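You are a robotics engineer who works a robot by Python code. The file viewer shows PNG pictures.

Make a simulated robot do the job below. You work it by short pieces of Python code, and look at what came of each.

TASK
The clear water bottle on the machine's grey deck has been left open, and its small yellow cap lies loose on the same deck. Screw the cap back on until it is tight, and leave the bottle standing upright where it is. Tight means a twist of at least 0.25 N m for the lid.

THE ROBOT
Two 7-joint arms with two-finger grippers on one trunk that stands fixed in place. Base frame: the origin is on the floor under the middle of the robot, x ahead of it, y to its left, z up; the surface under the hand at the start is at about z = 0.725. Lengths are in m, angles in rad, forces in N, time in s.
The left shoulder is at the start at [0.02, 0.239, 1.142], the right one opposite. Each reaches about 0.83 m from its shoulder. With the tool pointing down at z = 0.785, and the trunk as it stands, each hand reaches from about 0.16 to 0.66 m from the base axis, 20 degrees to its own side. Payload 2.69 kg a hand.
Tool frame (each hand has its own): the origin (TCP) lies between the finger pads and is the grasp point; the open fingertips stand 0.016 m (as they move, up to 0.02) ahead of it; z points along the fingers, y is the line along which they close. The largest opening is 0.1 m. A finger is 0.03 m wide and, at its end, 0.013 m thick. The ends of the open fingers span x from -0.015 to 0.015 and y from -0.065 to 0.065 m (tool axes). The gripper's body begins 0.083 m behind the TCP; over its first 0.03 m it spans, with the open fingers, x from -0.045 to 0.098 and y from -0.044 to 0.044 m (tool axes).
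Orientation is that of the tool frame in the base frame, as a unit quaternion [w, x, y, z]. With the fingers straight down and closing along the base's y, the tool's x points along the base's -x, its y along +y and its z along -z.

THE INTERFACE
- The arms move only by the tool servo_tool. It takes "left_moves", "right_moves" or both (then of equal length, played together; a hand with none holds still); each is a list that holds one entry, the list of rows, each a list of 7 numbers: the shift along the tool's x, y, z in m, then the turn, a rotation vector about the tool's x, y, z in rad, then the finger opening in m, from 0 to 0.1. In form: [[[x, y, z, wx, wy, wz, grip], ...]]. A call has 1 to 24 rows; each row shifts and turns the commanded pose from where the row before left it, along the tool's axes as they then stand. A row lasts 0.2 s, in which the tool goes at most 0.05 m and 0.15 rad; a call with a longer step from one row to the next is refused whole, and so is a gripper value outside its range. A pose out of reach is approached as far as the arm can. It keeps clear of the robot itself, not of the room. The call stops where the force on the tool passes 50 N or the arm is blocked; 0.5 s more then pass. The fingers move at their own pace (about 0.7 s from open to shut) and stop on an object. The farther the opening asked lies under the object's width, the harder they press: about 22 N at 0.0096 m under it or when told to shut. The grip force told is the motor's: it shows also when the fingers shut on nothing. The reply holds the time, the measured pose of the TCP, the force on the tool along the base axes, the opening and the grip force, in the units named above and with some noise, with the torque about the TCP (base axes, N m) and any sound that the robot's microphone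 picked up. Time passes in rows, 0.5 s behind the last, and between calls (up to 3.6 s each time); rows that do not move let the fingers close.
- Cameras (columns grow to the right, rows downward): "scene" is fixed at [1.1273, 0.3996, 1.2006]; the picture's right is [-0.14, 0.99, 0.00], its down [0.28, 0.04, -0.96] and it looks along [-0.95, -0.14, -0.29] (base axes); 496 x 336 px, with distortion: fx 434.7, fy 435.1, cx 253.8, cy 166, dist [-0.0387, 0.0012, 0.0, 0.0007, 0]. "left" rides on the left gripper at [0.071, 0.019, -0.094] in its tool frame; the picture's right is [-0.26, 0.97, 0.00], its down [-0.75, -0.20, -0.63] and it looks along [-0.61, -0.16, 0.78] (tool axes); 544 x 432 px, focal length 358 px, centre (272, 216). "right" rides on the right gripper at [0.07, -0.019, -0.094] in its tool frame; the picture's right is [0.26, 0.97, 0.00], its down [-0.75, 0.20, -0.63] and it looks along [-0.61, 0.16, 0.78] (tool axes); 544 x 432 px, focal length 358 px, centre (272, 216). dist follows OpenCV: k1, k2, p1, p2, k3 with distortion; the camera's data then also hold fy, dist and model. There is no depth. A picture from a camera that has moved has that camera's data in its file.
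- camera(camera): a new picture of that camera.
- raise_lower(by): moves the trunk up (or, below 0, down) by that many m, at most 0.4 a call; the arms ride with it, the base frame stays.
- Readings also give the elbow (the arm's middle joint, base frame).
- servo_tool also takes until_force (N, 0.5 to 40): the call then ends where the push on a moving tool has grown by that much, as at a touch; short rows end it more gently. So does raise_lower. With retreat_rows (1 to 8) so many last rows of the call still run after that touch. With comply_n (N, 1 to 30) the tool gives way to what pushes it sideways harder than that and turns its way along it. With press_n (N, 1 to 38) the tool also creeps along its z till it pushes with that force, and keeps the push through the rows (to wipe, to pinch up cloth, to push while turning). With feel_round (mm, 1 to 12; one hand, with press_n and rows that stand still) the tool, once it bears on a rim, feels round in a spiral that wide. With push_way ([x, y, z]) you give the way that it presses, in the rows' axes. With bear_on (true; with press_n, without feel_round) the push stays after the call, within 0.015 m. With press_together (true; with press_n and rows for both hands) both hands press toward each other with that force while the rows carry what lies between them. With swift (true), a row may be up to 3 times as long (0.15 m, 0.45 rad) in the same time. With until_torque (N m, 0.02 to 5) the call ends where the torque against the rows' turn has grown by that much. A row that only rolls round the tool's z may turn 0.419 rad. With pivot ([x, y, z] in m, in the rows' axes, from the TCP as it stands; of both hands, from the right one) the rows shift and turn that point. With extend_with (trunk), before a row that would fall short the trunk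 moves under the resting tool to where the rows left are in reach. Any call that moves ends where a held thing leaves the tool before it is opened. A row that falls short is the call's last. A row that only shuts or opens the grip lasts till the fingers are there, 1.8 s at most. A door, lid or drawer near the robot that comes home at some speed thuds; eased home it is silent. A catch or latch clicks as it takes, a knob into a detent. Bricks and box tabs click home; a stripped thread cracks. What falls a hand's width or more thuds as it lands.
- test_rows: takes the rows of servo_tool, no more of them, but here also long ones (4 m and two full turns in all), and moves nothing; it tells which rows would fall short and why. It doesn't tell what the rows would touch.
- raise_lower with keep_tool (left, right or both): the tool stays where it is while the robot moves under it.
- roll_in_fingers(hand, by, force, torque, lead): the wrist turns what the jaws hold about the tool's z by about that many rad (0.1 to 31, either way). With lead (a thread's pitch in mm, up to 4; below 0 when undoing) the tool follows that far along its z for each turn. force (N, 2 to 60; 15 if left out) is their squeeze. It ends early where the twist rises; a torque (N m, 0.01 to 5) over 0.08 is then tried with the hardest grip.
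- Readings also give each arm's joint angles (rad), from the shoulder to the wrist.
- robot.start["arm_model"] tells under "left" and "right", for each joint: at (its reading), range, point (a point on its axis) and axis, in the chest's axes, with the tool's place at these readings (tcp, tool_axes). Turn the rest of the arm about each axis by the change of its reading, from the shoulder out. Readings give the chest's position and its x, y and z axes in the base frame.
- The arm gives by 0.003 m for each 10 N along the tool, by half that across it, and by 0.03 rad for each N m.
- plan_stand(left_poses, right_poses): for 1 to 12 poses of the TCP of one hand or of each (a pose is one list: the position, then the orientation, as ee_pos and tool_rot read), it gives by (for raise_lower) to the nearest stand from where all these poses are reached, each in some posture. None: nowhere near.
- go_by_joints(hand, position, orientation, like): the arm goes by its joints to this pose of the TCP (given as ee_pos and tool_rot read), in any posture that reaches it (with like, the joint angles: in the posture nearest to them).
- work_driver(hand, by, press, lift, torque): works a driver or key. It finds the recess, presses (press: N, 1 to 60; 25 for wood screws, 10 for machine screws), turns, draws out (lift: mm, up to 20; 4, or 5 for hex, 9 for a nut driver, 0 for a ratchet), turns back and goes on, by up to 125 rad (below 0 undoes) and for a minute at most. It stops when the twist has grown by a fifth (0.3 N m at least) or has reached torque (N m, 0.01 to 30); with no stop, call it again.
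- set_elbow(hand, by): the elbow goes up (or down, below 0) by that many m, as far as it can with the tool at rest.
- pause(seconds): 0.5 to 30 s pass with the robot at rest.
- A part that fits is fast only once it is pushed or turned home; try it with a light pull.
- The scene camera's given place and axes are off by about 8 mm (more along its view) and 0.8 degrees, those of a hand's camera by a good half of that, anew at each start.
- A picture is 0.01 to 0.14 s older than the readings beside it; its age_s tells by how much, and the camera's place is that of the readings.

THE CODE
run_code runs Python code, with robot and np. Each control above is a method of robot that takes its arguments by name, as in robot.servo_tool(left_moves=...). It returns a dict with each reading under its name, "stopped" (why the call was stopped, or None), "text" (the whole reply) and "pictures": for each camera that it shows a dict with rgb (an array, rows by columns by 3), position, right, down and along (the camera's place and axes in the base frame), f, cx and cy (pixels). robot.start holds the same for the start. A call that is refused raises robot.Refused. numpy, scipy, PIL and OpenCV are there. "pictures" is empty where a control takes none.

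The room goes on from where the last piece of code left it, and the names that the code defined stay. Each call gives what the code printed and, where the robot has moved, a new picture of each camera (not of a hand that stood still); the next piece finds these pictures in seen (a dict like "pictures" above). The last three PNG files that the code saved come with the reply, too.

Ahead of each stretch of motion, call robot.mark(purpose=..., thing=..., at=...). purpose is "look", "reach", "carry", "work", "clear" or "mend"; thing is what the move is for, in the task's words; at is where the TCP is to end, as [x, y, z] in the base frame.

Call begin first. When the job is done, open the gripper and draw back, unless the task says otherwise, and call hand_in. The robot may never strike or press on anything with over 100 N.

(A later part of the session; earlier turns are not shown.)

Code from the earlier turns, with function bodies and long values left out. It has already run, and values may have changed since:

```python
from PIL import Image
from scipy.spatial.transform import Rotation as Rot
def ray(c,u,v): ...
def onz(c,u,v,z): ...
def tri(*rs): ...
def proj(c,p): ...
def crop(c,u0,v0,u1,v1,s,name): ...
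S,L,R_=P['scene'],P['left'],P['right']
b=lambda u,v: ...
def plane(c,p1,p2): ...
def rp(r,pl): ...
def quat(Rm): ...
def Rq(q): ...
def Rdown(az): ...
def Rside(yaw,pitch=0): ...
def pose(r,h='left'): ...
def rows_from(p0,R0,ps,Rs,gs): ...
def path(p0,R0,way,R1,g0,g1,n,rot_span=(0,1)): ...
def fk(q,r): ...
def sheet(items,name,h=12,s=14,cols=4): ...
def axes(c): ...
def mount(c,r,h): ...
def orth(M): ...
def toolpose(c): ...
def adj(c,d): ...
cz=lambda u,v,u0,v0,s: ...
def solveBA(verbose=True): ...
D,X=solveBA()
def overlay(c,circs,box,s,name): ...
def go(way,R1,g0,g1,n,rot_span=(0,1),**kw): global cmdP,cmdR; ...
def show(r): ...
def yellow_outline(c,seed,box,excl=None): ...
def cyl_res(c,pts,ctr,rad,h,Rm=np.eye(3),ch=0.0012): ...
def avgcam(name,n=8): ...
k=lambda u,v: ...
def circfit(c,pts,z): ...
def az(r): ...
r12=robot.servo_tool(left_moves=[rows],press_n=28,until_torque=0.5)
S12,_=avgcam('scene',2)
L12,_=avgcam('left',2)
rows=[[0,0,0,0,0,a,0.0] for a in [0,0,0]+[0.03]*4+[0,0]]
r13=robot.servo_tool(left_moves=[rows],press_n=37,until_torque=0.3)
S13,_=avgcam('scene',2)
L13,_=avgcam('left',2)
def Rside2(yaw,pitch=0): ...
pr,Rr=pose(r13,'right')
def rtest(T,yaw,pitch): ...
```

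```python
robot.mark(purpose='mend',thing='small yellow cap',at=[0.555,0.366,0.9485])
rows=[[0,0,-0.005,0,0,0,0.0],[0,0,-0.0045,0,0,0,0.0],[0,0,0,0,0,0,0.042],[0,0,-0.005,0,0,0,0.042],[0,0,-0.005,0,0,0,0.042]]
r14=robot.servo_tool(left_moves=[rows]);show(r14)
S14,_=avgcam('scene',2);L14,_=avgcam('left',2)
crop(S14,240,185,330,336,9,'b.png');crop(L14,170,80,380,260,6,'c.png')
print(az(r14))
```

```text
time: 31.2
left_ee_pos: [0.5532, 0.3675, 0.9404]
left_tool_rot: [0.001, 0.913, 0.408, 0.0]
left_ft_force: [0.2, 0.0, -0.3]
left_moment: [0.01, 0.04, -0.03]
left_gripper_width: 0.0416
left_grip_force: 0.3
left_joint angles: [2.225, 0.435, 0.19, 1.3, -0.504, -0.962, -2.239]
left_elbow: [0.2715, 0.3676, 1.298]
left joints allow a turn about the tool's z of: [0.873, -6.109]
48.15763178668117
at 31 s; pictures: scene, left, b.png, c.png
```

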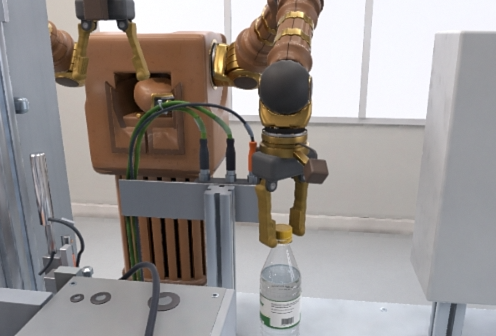

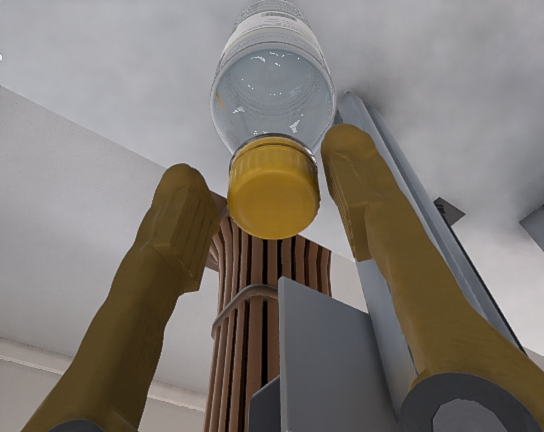

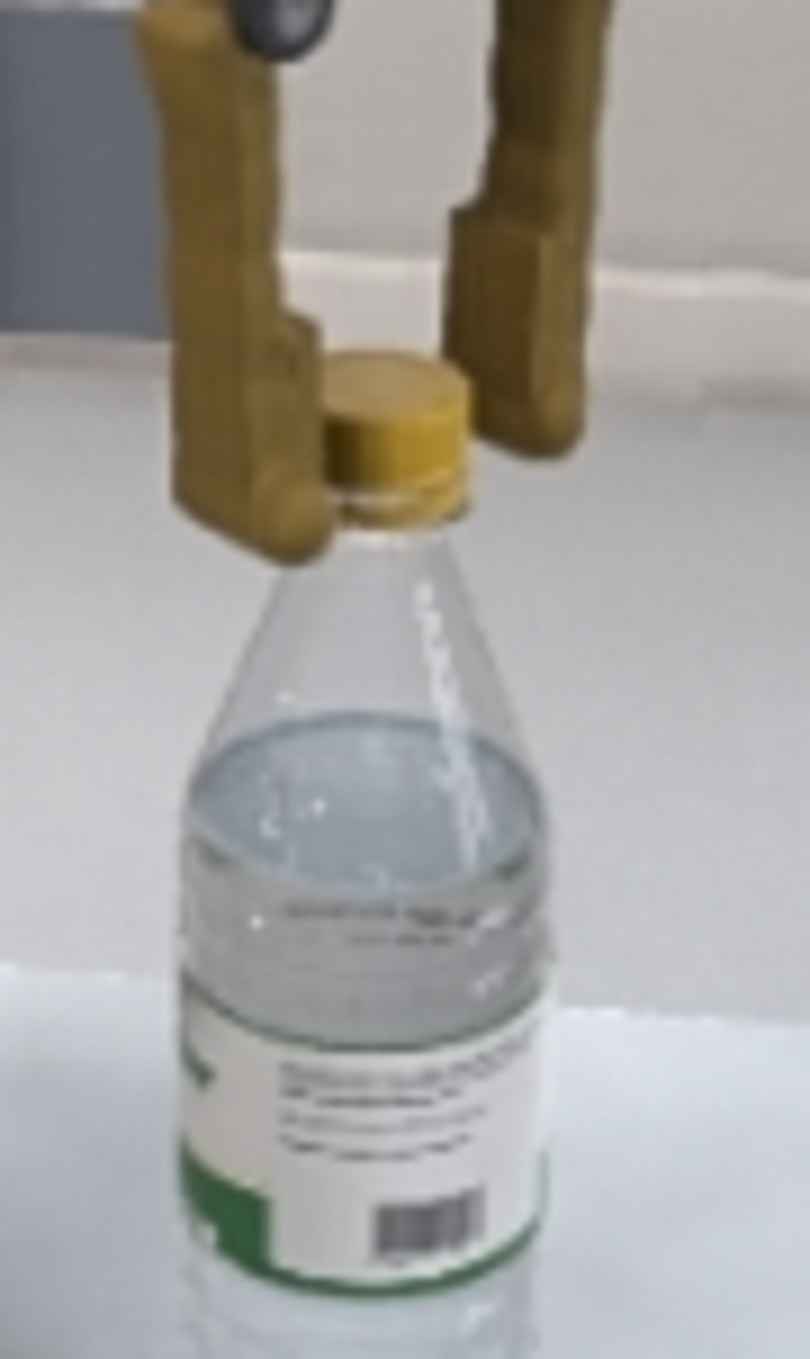

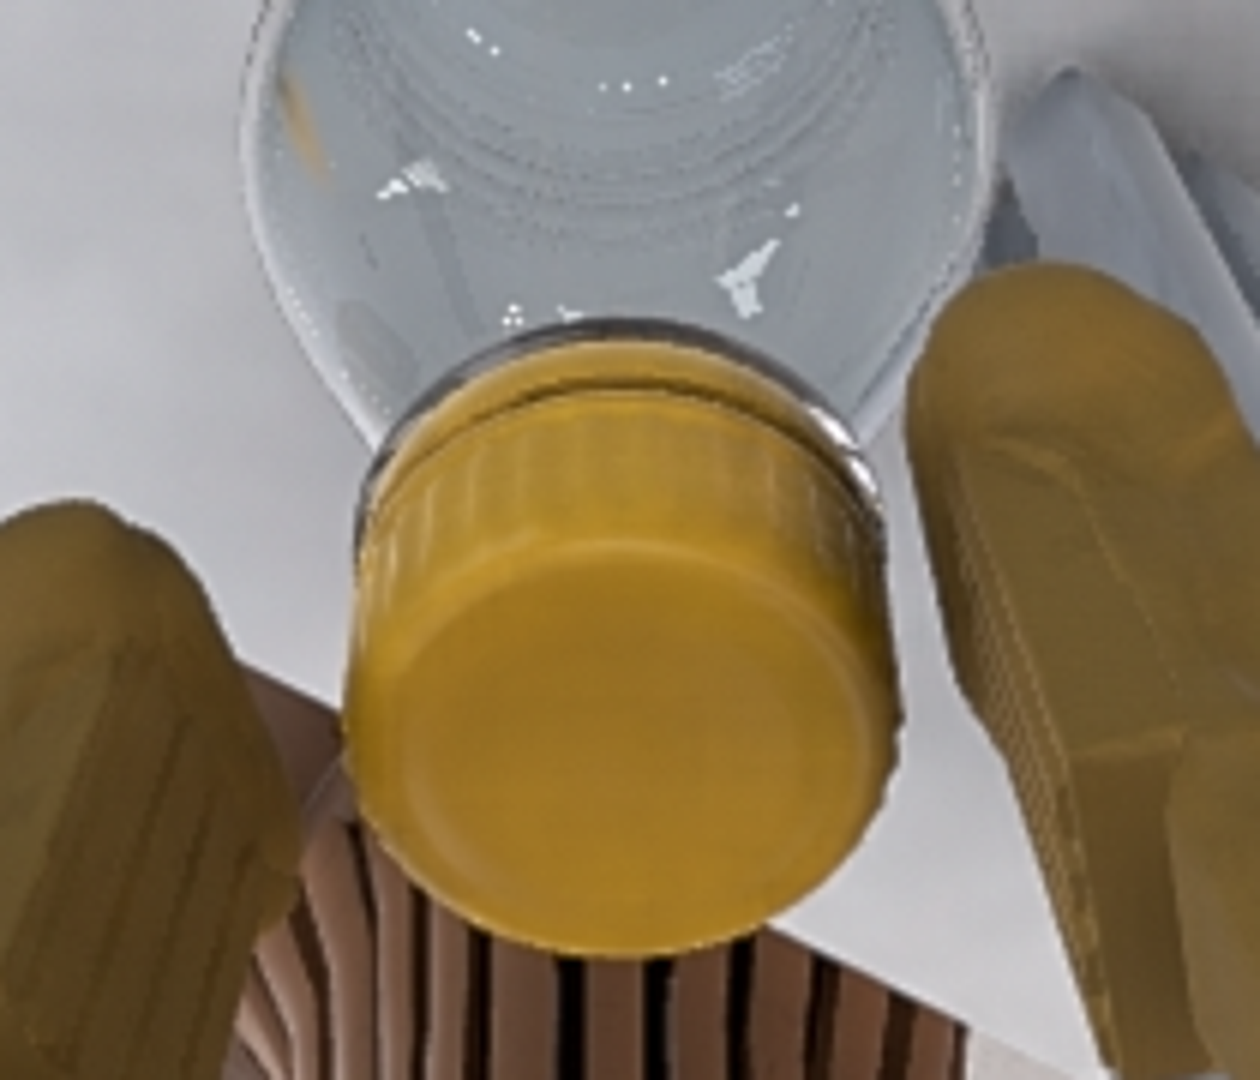

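```python
robot.mark(purpose='mend',thing='small yellow cap',at=[0.5555,0.366,0.9475])
rows=[[0.0004,0.0015,-0.004,0,0,0,0.042],[0.0003,0.001,-0.0032,0,0,0,0.042],[0,0,0,0,0,0,0.042],[0,0,0,0,0,0,0.0]]
r15=robot.servo_tool(left_moves=[rows]);show(r15)
S15,_=avgcam('scene',2);L15,_=avgcam('left',2)
crop(S15,240,185,330,336,9,'b.png');crop(L15,170,80,380,260,6,'c.png')
print(az(r15))
```

```text
time: 32.8
left_ee_pos: [0.5563, 0.3647, 0.9491]
left_tool_rot: [0.0, 0.913, 0.408, -0.001]
left_ft_force: [0.6, 0.9, 0.4]
left_mean force: [-0.1, 0.34, 0.08]
left_moment: [0.04, 0.0, -0.02]
left_gripper_width: 0.031
left_grip_force: 21.6
left_joint angles: [2.229, 0.429, 0.195, 1.283, -0.501, -0.986, -2.243]
left_elbow: [0.2707, 0.367, 1.2997]
left joints allow a turn about the tool's z of: [0.873, -6.109]
48.15771715267513
at 33 s; pictures: scene, left, b.png, c.png
```

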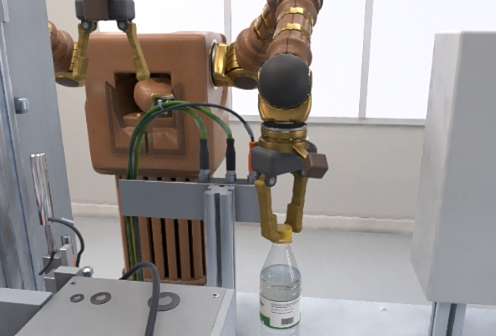

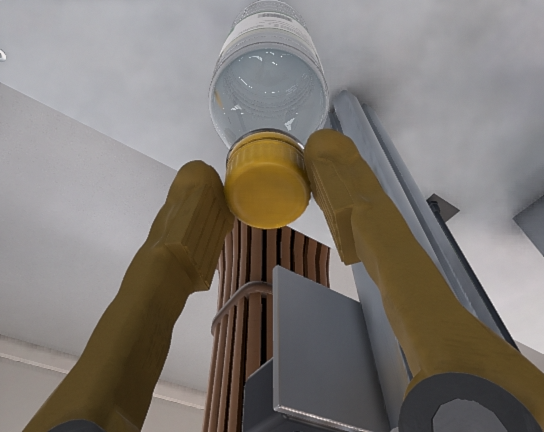

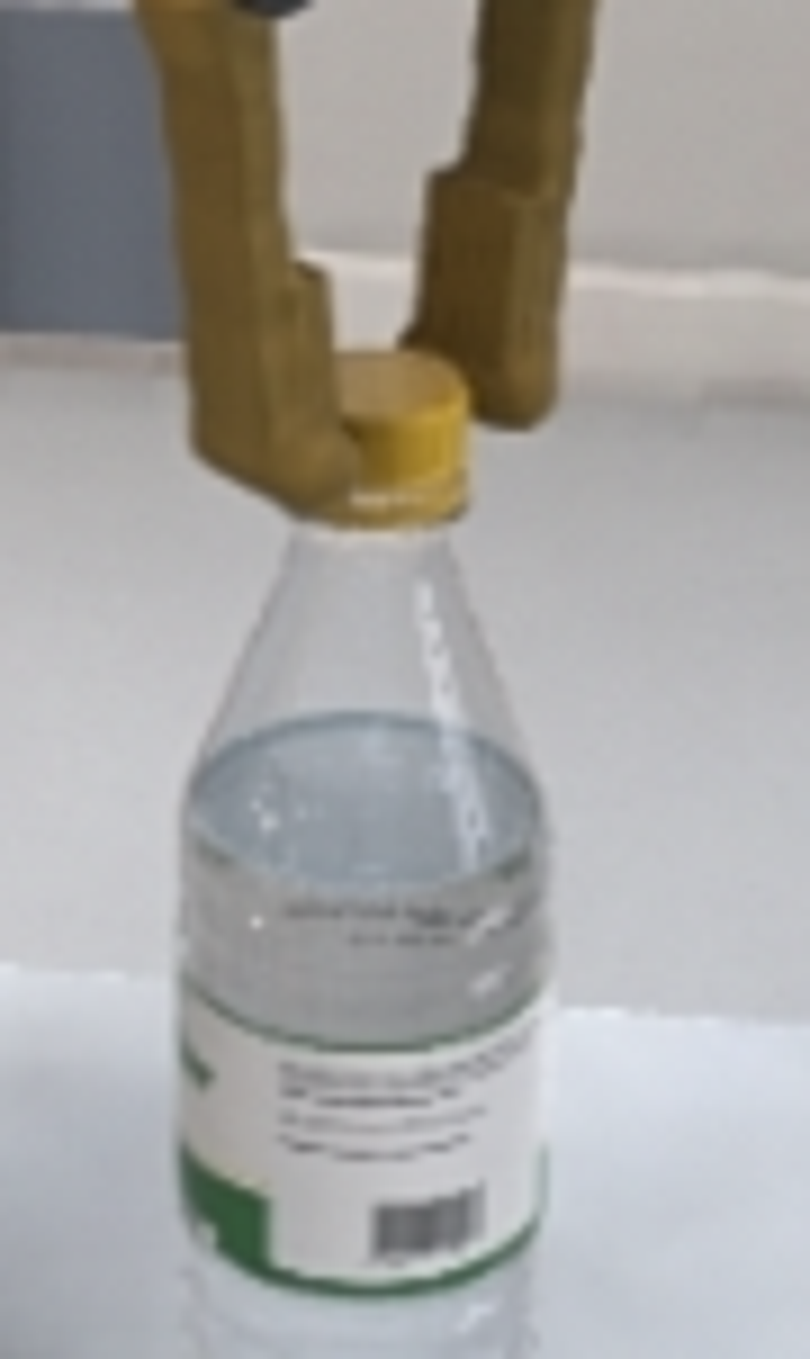

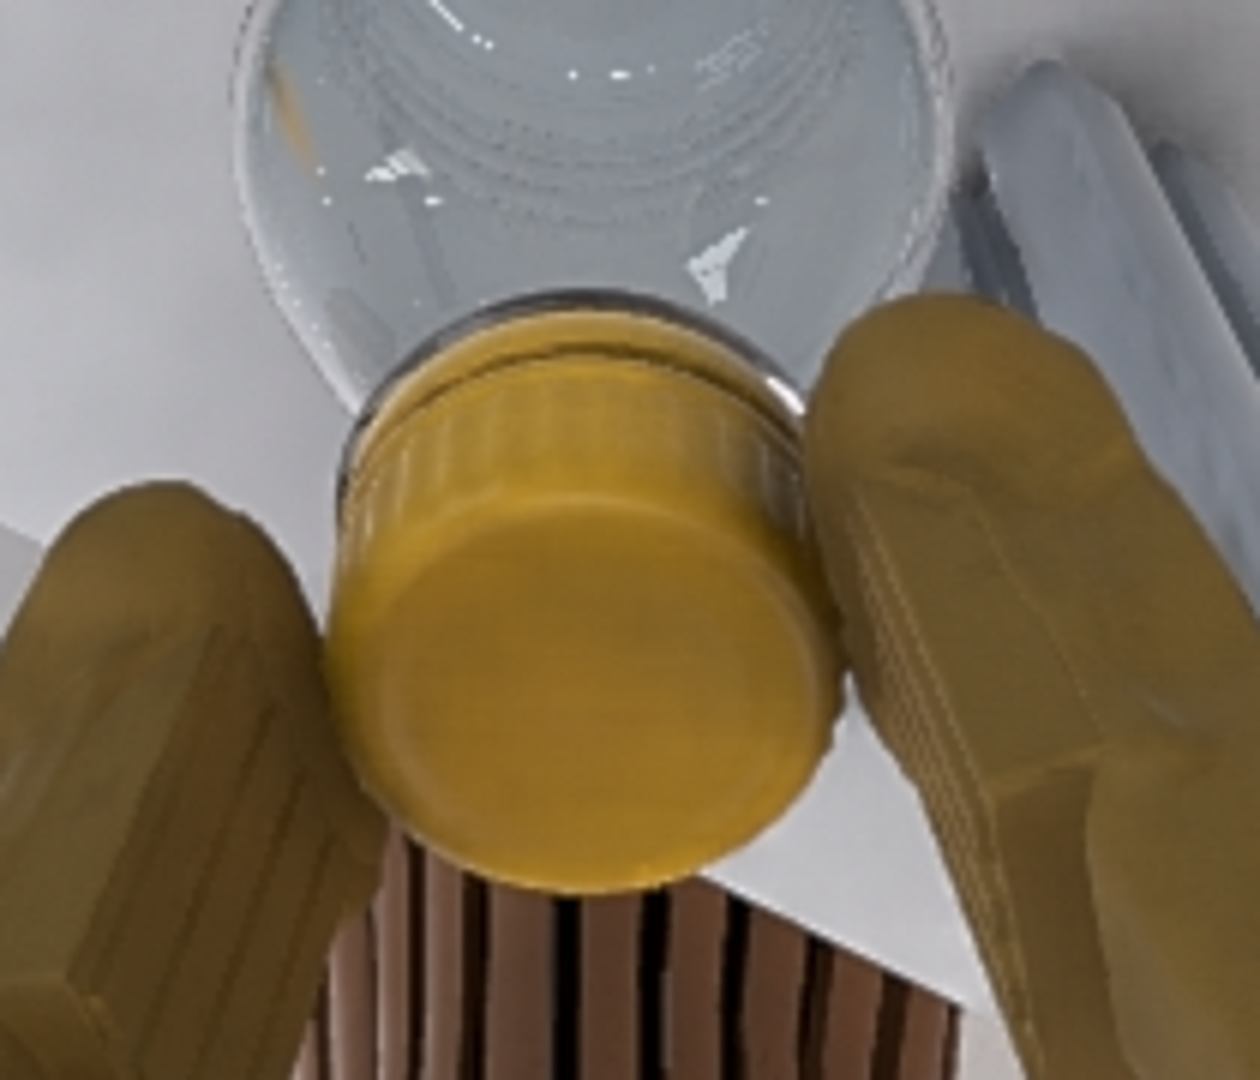

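```python
cmdP=np.array([0.5560,0.3655,0.9483]);cmdR=Rdown(48.16)
pr,Rr=pose(r15,'right')
T=np.array([0.41,0.32,0.848]);Rt=Rside2(62,18);pre=T-0.075*Rt[:,2]
N=20
rrows=path(pr,Rr,[[0.385,0.15,1.0],pre],Rt,0.1,0.09,N,(0,0.9))
lway=[[0.5555,0.369,0.964],[0.535,0.403,0.976],[0.47,0.405,0.979],[0.425,0.37,0.979],[0.41,0.32,0.979]]
lrows=path(cmdP,cmdR,lway,Rdown(80),0,0,N,(0.12,0.8))
p,R=pr.copy(),Rr.copy();mx=[]
keys=np.array([[sx,sy,sz] for sx,sy,sz in [(.015,.065,.016),(.015,-.065,.016),(-.015,.065,.016),(-.015,-.065,.016),(.098,-.044,-.083),(.098,.0,-.083),(.098,-.044,-.113),(-.045,.044,-.083),(-.045,-.044,-.083)]])
for w in rrows:
    p=p+R@w[:3];R=R@Rot.from_rotvec(w[3:6]).as_matrix();K=keys@R.T+p;mx.append((K[:,0].max().round(3),K[:,2].min().round(3)))
print(np.array(mx).T)
t=robot.test_rows(left_moves=[lrows],right_moves=[rrows])['text'];print(t)
if 'every row' in t and np.array(mx)[:,0].max()<0.476:
    robot.mark(purpose='carry',thing='clear water bottle',at=lway[-1])
    r16=robot.servo_tool(left_moves=[lrows],right_moves=[rrows]);print(r16['text'])
    cmdP,cmdR=np.array(lway[-1]),Rdown(80)
```

```text
[[0.467 0.462 0.456 0.448 0.44  0.438 0.438 0.438 0.439 0.44  0.442 0.443
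  0.444 0.444 0.444 0.444 0.444 0.443 0.443 0.443]
 [1.132 1.12  1.106 1.09  1.072 1.053 1.033 1.013 0.993 0.974 0.956 0.939
  0.912 0.887 0.864 0.844 0.828 0.817 0.809 0.804]]
every row is in reach
time: 38.0
left_ee_pos: [0.4106, 0.3199, 0.9782]
left_tool_rot: [0.001, 0.768, 0.641, -0.002]
left_ft_force: [-0.4, 0.3, -4.5]
left_moment: [0.02, -0.04, 0.01]
left_gripper_width: 0.031
left_grip_force: 21.9
left_joint angles: [2.679, 0.314, -0.045, 2.014, -0.415, -0.66, -1.604]
left_elbow: [0.1819, 0.342, 1.4063]
right_ee_pos: [0.3735, 0.26, 0.8703]
right_tool_rot: [0.504, -0.415, 0.694, 0.304]
right_ft_force: [0.0, -0.4, -0.3]
right_moment: [-0.02, -0.02, -0.01]
right_gripper_width: 0.0906
right_grip_force: 0.1
right_joint angles: [1.335, -0.098, 1.122, 1.686, -0.253, 0.771, -1.344]
right_elbow: [0.3251, -0.1801, 1.0573]
left joints allow a turn about the tool's z of: [1.92, -3.142]
right joints allow a turn about the tool's z of: [2.618, -1.047]
trunk travel left (down, up): [-0.371, 0.319]
chest position: [0.0203, 0.0003, 1.1446]
chest axes: [[0.9998, 0.0, -0.0175], [0.0, 1.0, -0.0003], [0.0175, 0.0003, 0.9998]]
at 38 s; pictures: scene, right, left
```

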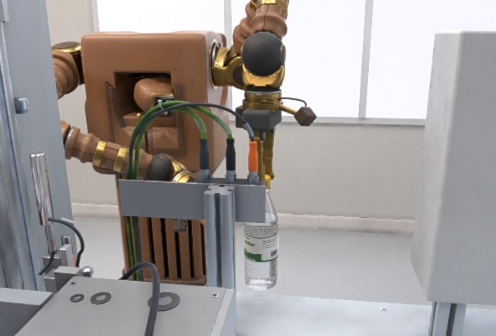

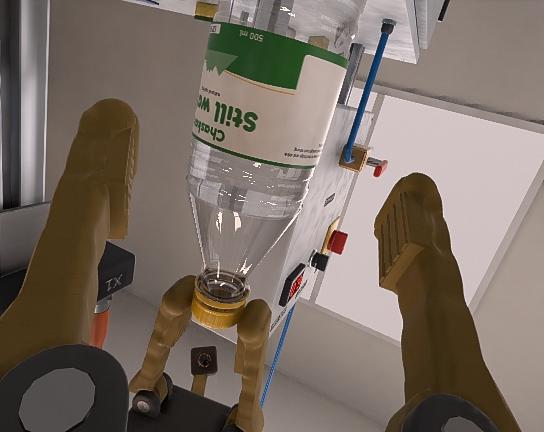

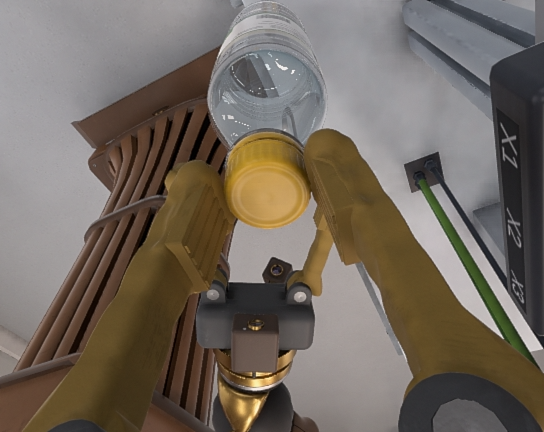

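```python
R16=adj(seen['right'],D[2]);S16=adj(seen['scene'],D[0]);L16=adj(seen['left'],D[1])
cs=[([.4105,.320,z],rad) for z,rad in ((0.959,.0153),(0.862,.031),(0.817,.031),(0.758,0.028))]
overlay(R16,cs,(130,0,400,360),3,'a.png');overlay(S16,cs,(220,170,310,310),8,'b.png');overlay(L16,cs,(170,0,380,260),4,'c.png')
p,R=pose(r16,'right');print(R.T@(np.array([.4105,.320,.848])-p))
```

```text
[-0.00041742 -0.00446975  0.07379795]
at 38 s; pictures: a.png, b.png, c.png
```

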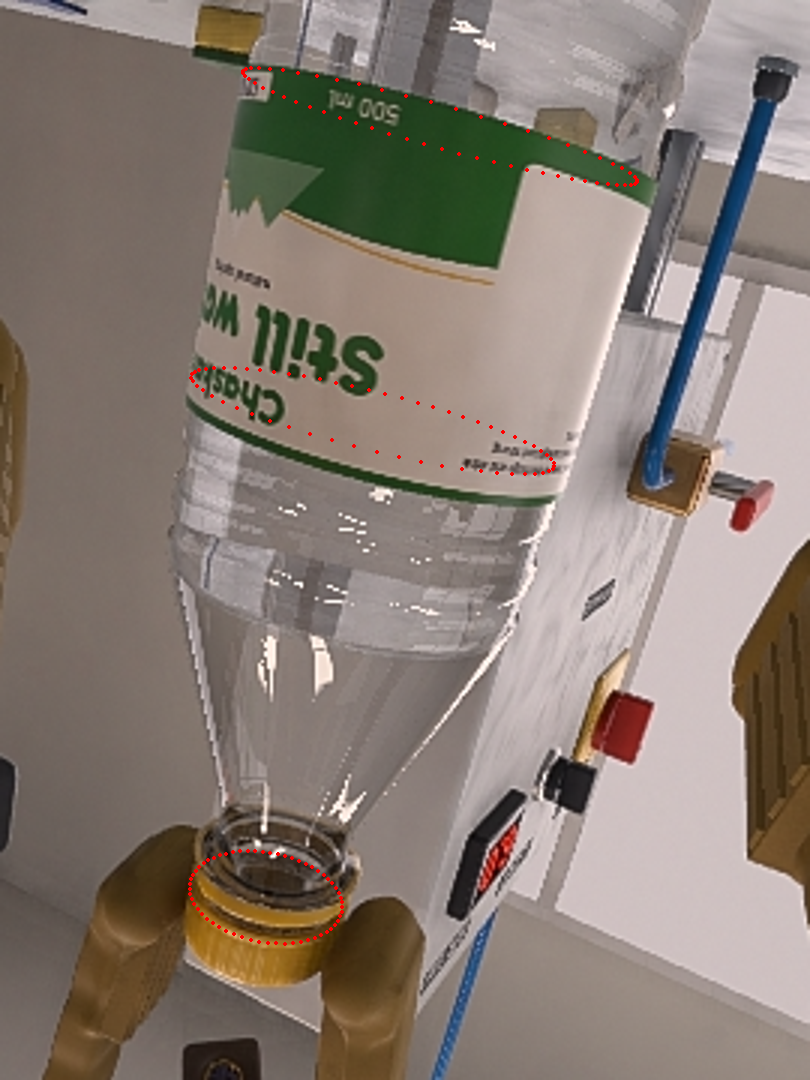

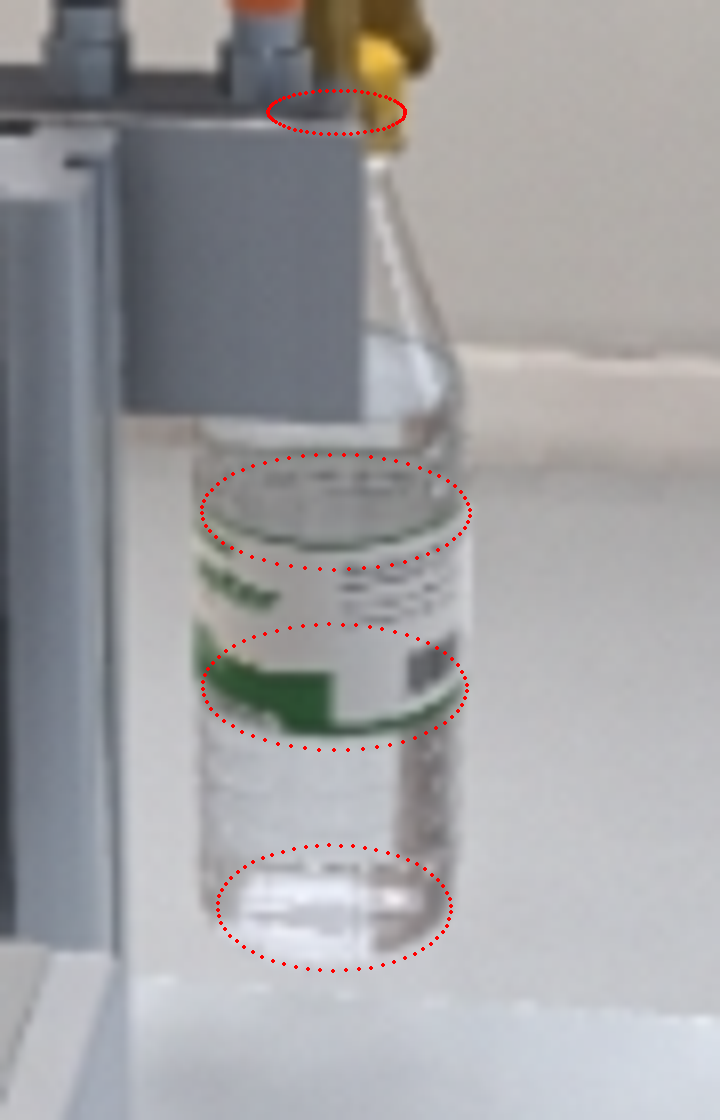

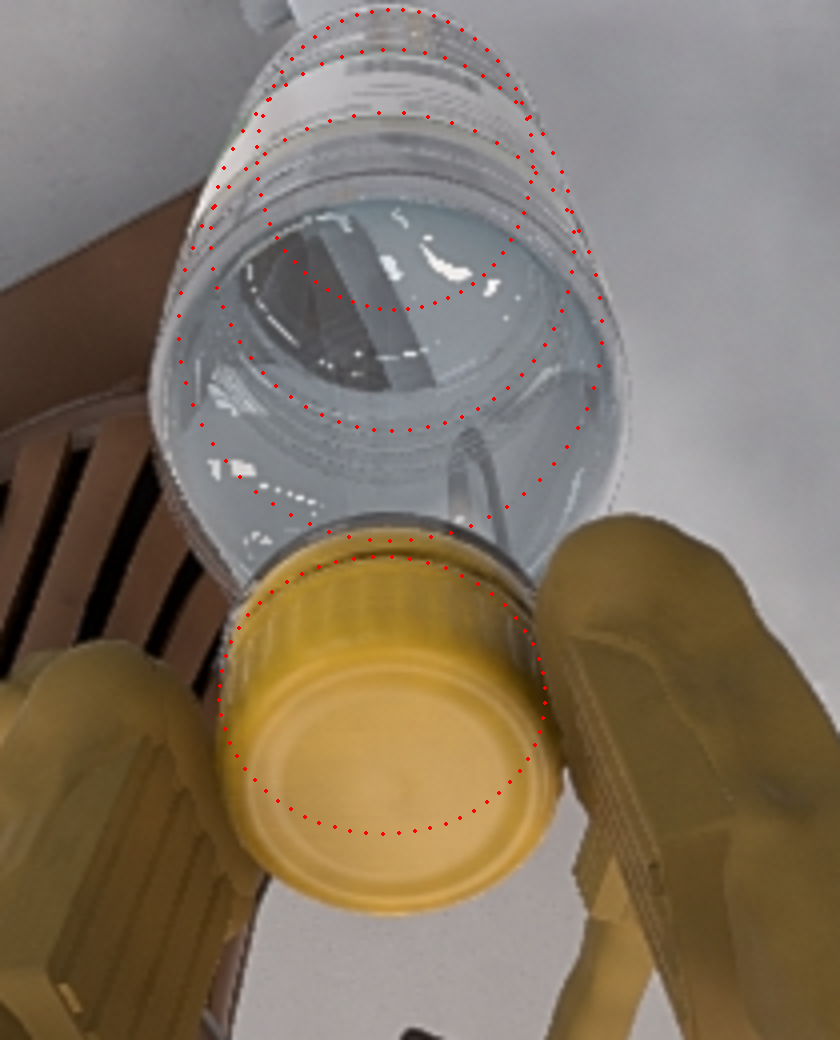

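```python
robot.mark(purpose='reach',thing='clear water bottle',at=[0.411,0.322,0.847])
w=np.array([.12,.25,.28,.23,.12])
rows=[[0,-0.003*a,0.077*a,0,0,0,g] for a,g in zip(w,[.09,.09,.09,.086,.08])]+[[0,0,0,0,0,0,0.072],[0,0,0,0,0,0,0.05],[0,0,0,0,0,0,0.05]]
r17=robot.servo_tool(right_moves=[[[float(x) for x in q] for q in rows]]);print(r17['text'])
```

```text
time: 40.4
left_ee_pos: [0.4106, 0.3199, 0.9781]
left_tool_rot: [0.002, 0.768, 0.641, -0.002]
left_ft_force: [-0.9, -0.2, -3.4]
left_mean force: [0.01, -0.2, -4.08]
left_moment: [0.0, 0.02, 0.0]
left_gripper_width: 0.031
left_grip_force: 22.1
left_joint angles: [2.681, 0.314, -0.045, 2.014, -0.415, -0.66, -1.606]
left_elbow: [0.1819, 0.342, 1.4063]
right_ee_pos: [0.4108, 0.3226, 0.8478]
right_tool_rot: [0.504, -0.416, 0.693, 0.304]
right_ft_force: [0.0, 0.4, 0.3]
right_mean force: [0.17, 0.52, 0.1]
right_moment: [0.03, 0.01, 0.02]
right_gripper_width: 0.0601
right_grip_force: 21.4
right_joint angles: [1.267, -0.288, 1.121, 1.281, -0.281, 0.572, -1.283]
right_elbow: [0.3039, -0.1239, 1.0411]
right joints allow a turn about the tool's z of: [1.571, -0.349]
trunk travel left (down, up): [-0.371, 0.319]
chest position: [0.0203, 0.0004, 1.1446]
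chest axes: [[0.9998, 0.0, -0.0175], [0.0, 1.0, -0.0003], [0.0175, 0.0003, 0.9998]]
at 40 s; pictures: scene, right
```

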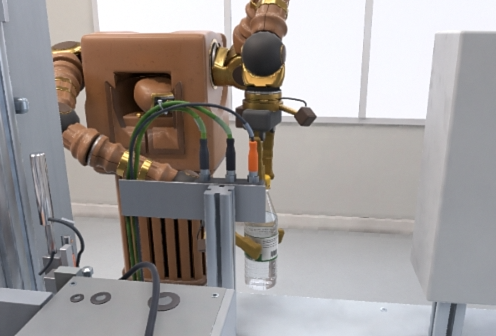

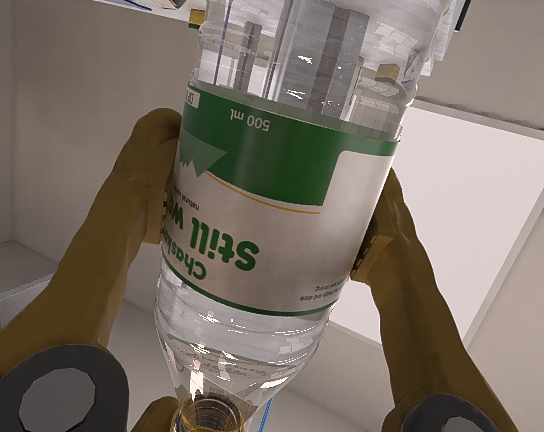

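```python
R17=seen['right'];L17,_=avgcam('left',1)
robot.mark(purpose='work',thing='small yellow cap',at=[0.4105,0.32,0.978])
r18=robot.servo_tool(left_moves=[[[0,0,0,0,0,0.025,0.0]]*14],until_torque=0.42);print(r18['text']);print(az(r18))
R18,_=avgcam('right',1);L18,_=avgcam('left',1)
Image.fromarray(np.hstack([L17['rgb'][0:260,170:380],L18['rgb'][0:260,170:380]])).resize((1680,1040),Image.BICUBIC).save('a.png')
```

```text
time: 44.5
left_ee_pos: [0.4115, 0.32, 0.9775]
left_tool_rot: [0.004, 0.824, 0.566, -0.001]
left_ft_force: [1.2, -1.0, -5.5]
left_moment: [-0.07, -0.05, 0.14]
left_gripper_width: 0.031
left_grip_force: 21.8
left_joint angles: [2.681, 0.354, -0.019, 2.016, -0.49, -0.674, -1.728]
left_elbow: [0.1804, 0.3512, 1.404]
right_ee_pos: [0.4107, 0.3221, 0.8473]
right_tool_rot: [0.505, -0.411, 0.698, 0.298]
right_ft_force: [-1.0, 0.6, 1.6]
right_moment: [-0.05, 0.0, -0.12]
right_gripper_width: 0.0601
right_grip_force: 21.6
right_joint angles: [1.271, -0.295, 1.115, 1.285, -0.26, 0.595, -1.288]
right_elbow: [0.3066, -0.1213, 1.0429]
left joints allow a turn about the tool's z of: [1.745, -3.491]
trunk travel left (down, up): [-0.371, 0.319]
chest position: [0.0203, 0.0003, 1.1446]
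chest axes: [[0.9998, 0.0, -0.0175], [0.0, 1.0, -0.0002], [0.0175, 0.0002, 0.9998]]
stopped in row 9 (left hand): the torque grew by the amount asked; the commanded pose is now the measured one
68.96884874390047
at 45 s; pictures: scene, left, a.png
```

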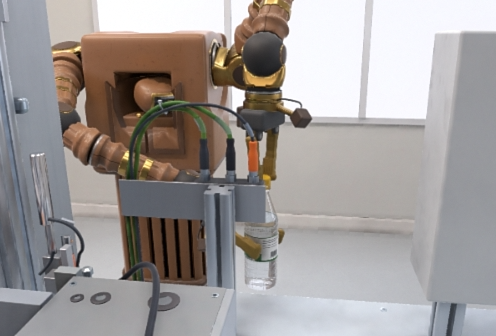

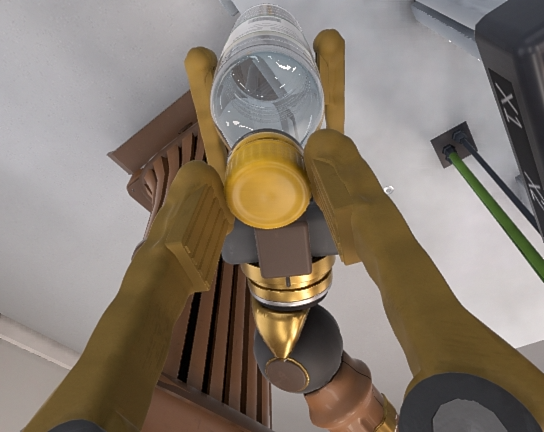

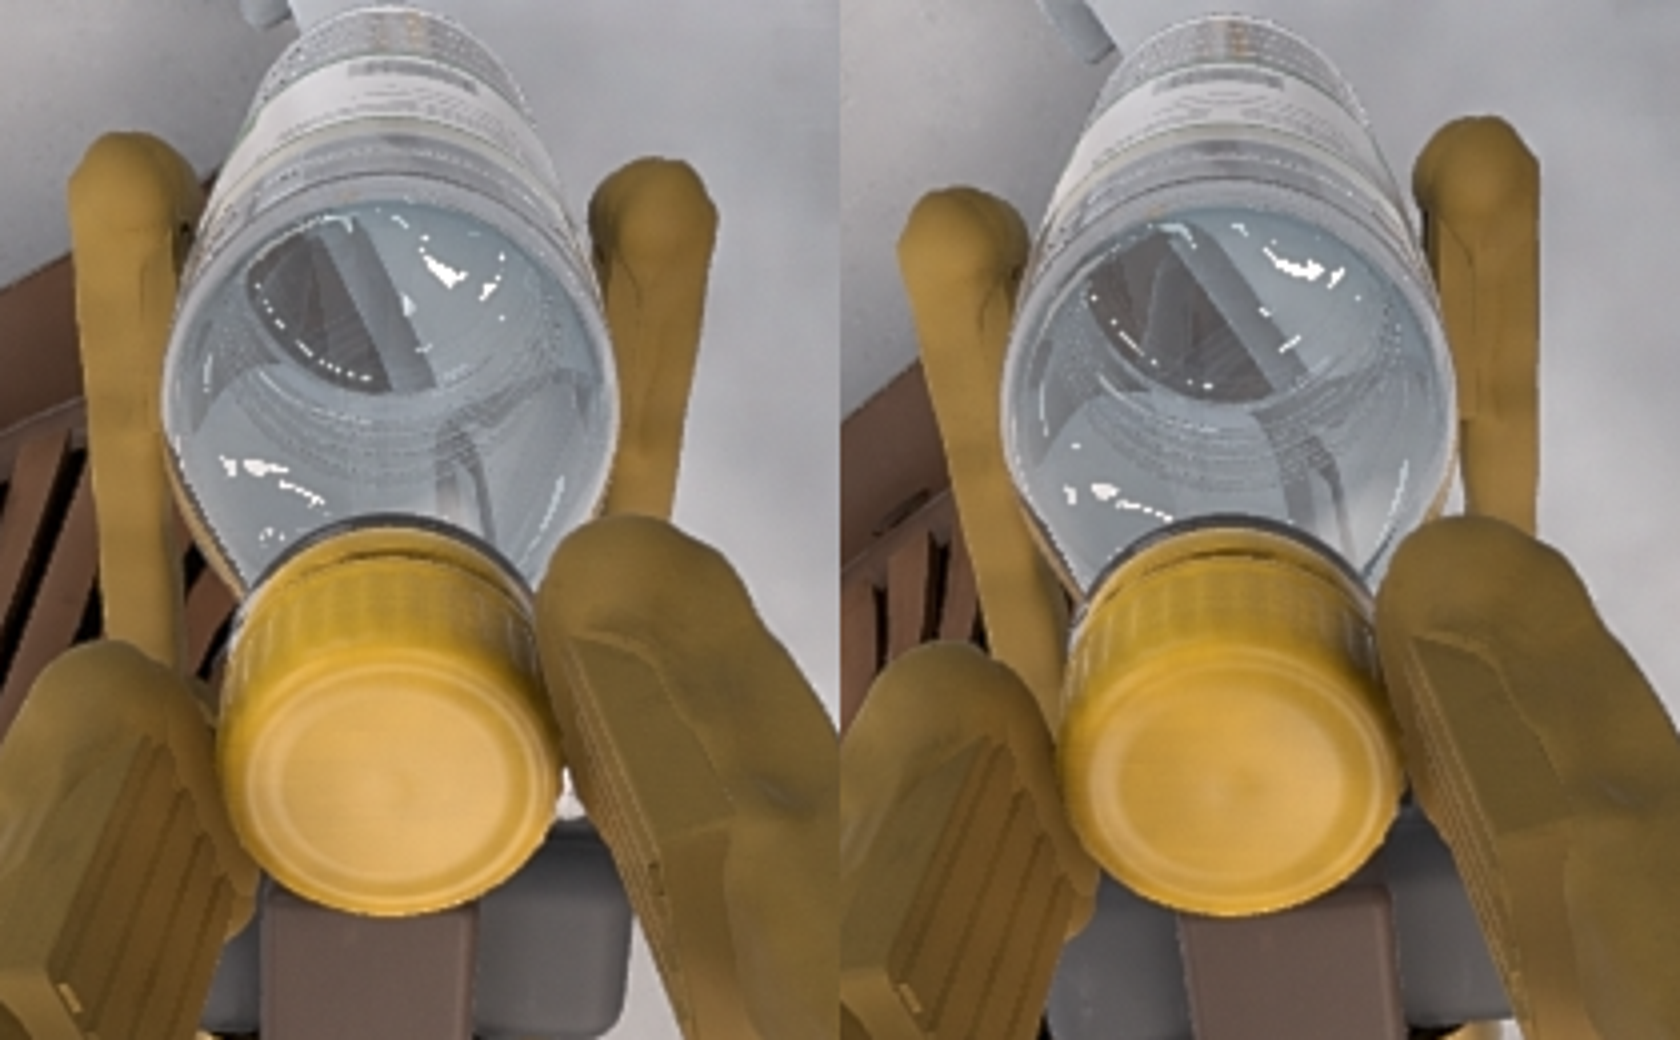

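```python
robot.mark(purpose='clear',thing='clear water bottle',at=[0.33,0.17,0.93])
ra=robot.servo_tool(right_moves=[[[0,0,0,0,0,0,0.09]]])
print(ra['right_gripper_width'],ra['left_ft_force'],ra['left_ee_pos'],ra['left_tool_rot'],ra['stopped'])
if ra['right_gripper_width']>0.08 and ra['left_ft_force'][2]<-2.5:
    cmdP,cmdR=pose(r18);pr,Rr=pose(ra,'right')
    N=14
    lway=[[0.425,0.37,0.979],[0.47,0.405,0.978],[0.532,0.404,0.972],[0.5535,0.371,0.958]]
    lrows=path(cmdP,cmdR,lway,Rdown(65),0,0,N)
    rrows=path(pr,Rr,[pr-0.08*Rr[:,2],[0.33,0.17,0.93]],Rr,0.09,0.09,9)+[[0,0,0,0,0,0,0.09]]*(N-9)
    robot.mark(purpose='carry',thing='clear water bottle',at=[0.5535,0.370,0.948])
    r19=robot.servo_tool(left_moves=[lrows],right_moves=[rrows]);print(r19['text'])
    S19,_=avgcam('scene',1);crop(S19,240,185,330,336,9,'b.png')
```

```text
0.0896 [0.7, -0.3, -3.4] [0.4114, 0.32, 0.9778] [0.002, 0.823, 0.569, -0.001] None
time: 48.7
left_ee_pos: [0.5534, 0.3704, 0.9595]
left_tool_rot: [-0.001, 0.841, 0.541, 0.001]
left_ft_force: [0.7, 0.0, -3.8]
left_moment: [0.0, 0.01, 0.02]
left_gripper_width: 0.031
left_grip_force: 22.2
left_joint angles: [2.265, 0.41, 0.141, 1.3, -0.447, -0.984, -1.974]
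left_elbow: [0.2676, 0.3603, 1.3128]
right_ee_pos: [0.3313, 0.1707, 0.9303]
right_tool_rot: [0.504, -0.412, 0.698, 0.298]
right_ft_force: [0.8, 0.3, -0.2]
right_moment: [0.03, -0.01, 0.01]
right_gripper_width: 0.0896
right_grip_force: 0.0
right_joint angles: [1.508, 0.113, 1.098, 2.166, -0.185, 1.004, -1.356]
right_elbow: [0.3427, -0.2467, 1.1111]
left joints allow a turn about the tool's z of: [1.222, -5.76]
right joints allow a turn about the tool's z of: [4.014, -1.571]
trunk travel left (down, up): [-0.371, 0.319]
chest position: [0.0205, 0.0004, 1.1444]
chest axes: [[0.9998, 0.0, -0.0177], [0.0, 1.0, -0.0003], [0.0177, 0.0003, 0.9998]]
at 49 s; pictures: scene, right, left, b.png
```

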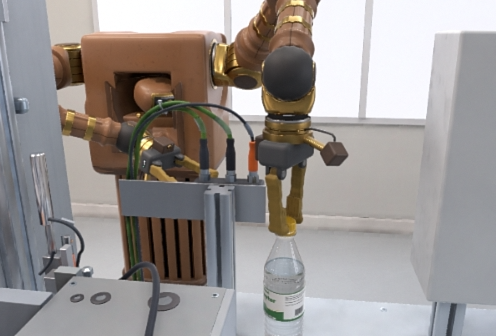

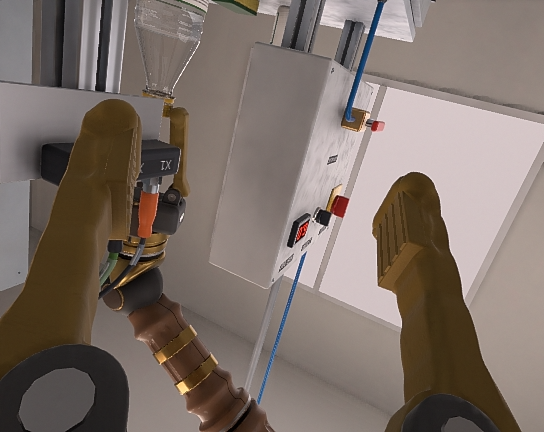

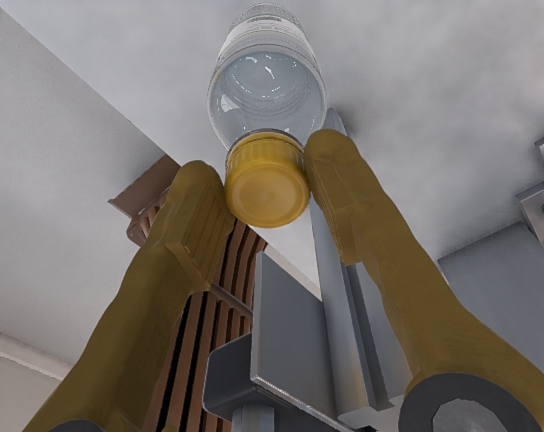

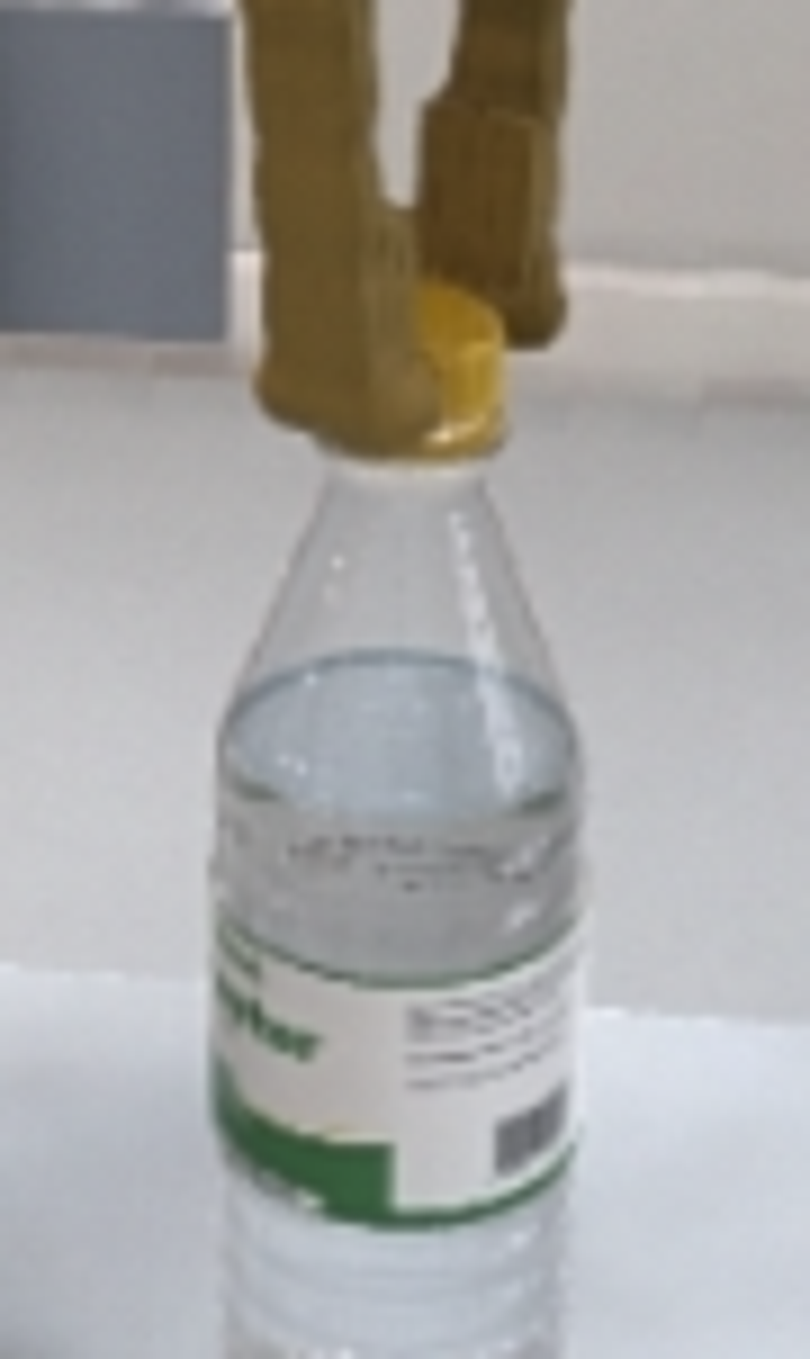

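```python
robot.mark(purpose='carry',thing='clear water bottle',at=[0.5535,0.370,0.948])
r20=robot.servo_tool(left_moves=[[[0,0,d,0,0,0,0.0] for d in [0.004,0.004,0.002,0.0015,0.0015,0.0015,0.0015,0.0015]]],until_force=4.5);show(r20)
```

```text
time: 50.5
left_ee_pos: [0.5506, 0.3708, 0.9485]
left_tool_rot: [-0.001, 0.841, 0.542, 0.001]
left_ft_force: [-0.1, 0.0, -1.1]
left_moment: [0.02, -0.06, 0.0]
left_gripper_width: 0.031
left_grip_force: 22.1
left_joint angles: [2.251, 0.414, 0.14, 1.309, -0.45, -0.96, -1.972]
left_elbow: [0.2704, 0.364, 1.3092]
left joints allow a turn about the tool's z of: [1.222, -5.76]
stopped in row 6 (left hand): the force on the tool changed by as much as was asked; the commanded pose now lies on the row's line, as far along as the tool got
at 50 s; pictures: scene, left
```

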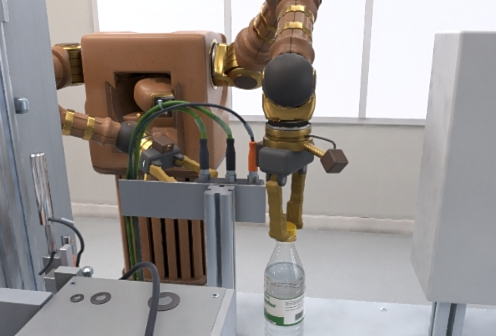

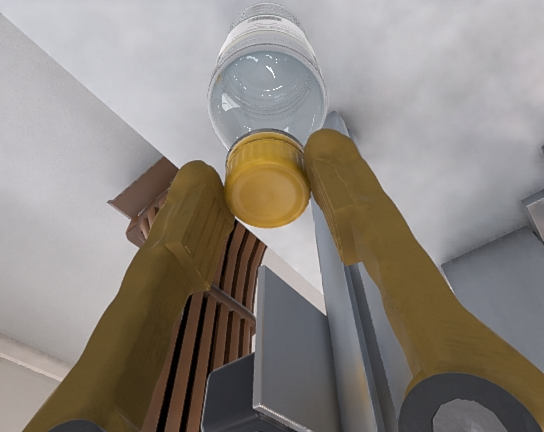

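```python
robot.mark(purpose='clear',thing='small yellow cap',at=[0.44,0.425,1.06])
p,R=pose(r20)
rows=[[0,0,0,0,0,0,0.044]]+path(p,R,[p+[0,0,0.028],[0.525,0.415,1.02],[0.44,0.425,1.06]],R,0.044,0.044,9)
r21=robot.servo_tool(left_moves=[rows]);show(r21)
S21,_=avgcam('scene',1);R21,_=avgcam('right',1)
Image.fromarray(np.hstack([S['rgb'][200:336,245:325],S21['rgb'][200:336,245:325]])).resize((1280,1088),Image.BICUBIC).save('a.png')
crop(R21,110,0,230,140,7,'b.png')
```

```text
time: 53.3
left_ee_pos: [0.4412, 0.4256, 1.0603]
left_tool_rot: [0.0, 0.841, 0.542, 0.0]
left_ft_force: [-0.2, 0.1, 0.6]
left_moment: [0.02, -0.04, 0.0]
left_gripper_width: 0.044
left_grip_force: 0.1
left_joint angles: [2.777, 0.55, -0.068, 1.67, -0.552, -1.07, -2.004]
left_elbow: [0.1457, 0.4099, 1.3916]
left joints allow a turn about the tool's z of: [1.222, -6.109]
at 53 s; pictures: scene, left, a.png, b.png
```

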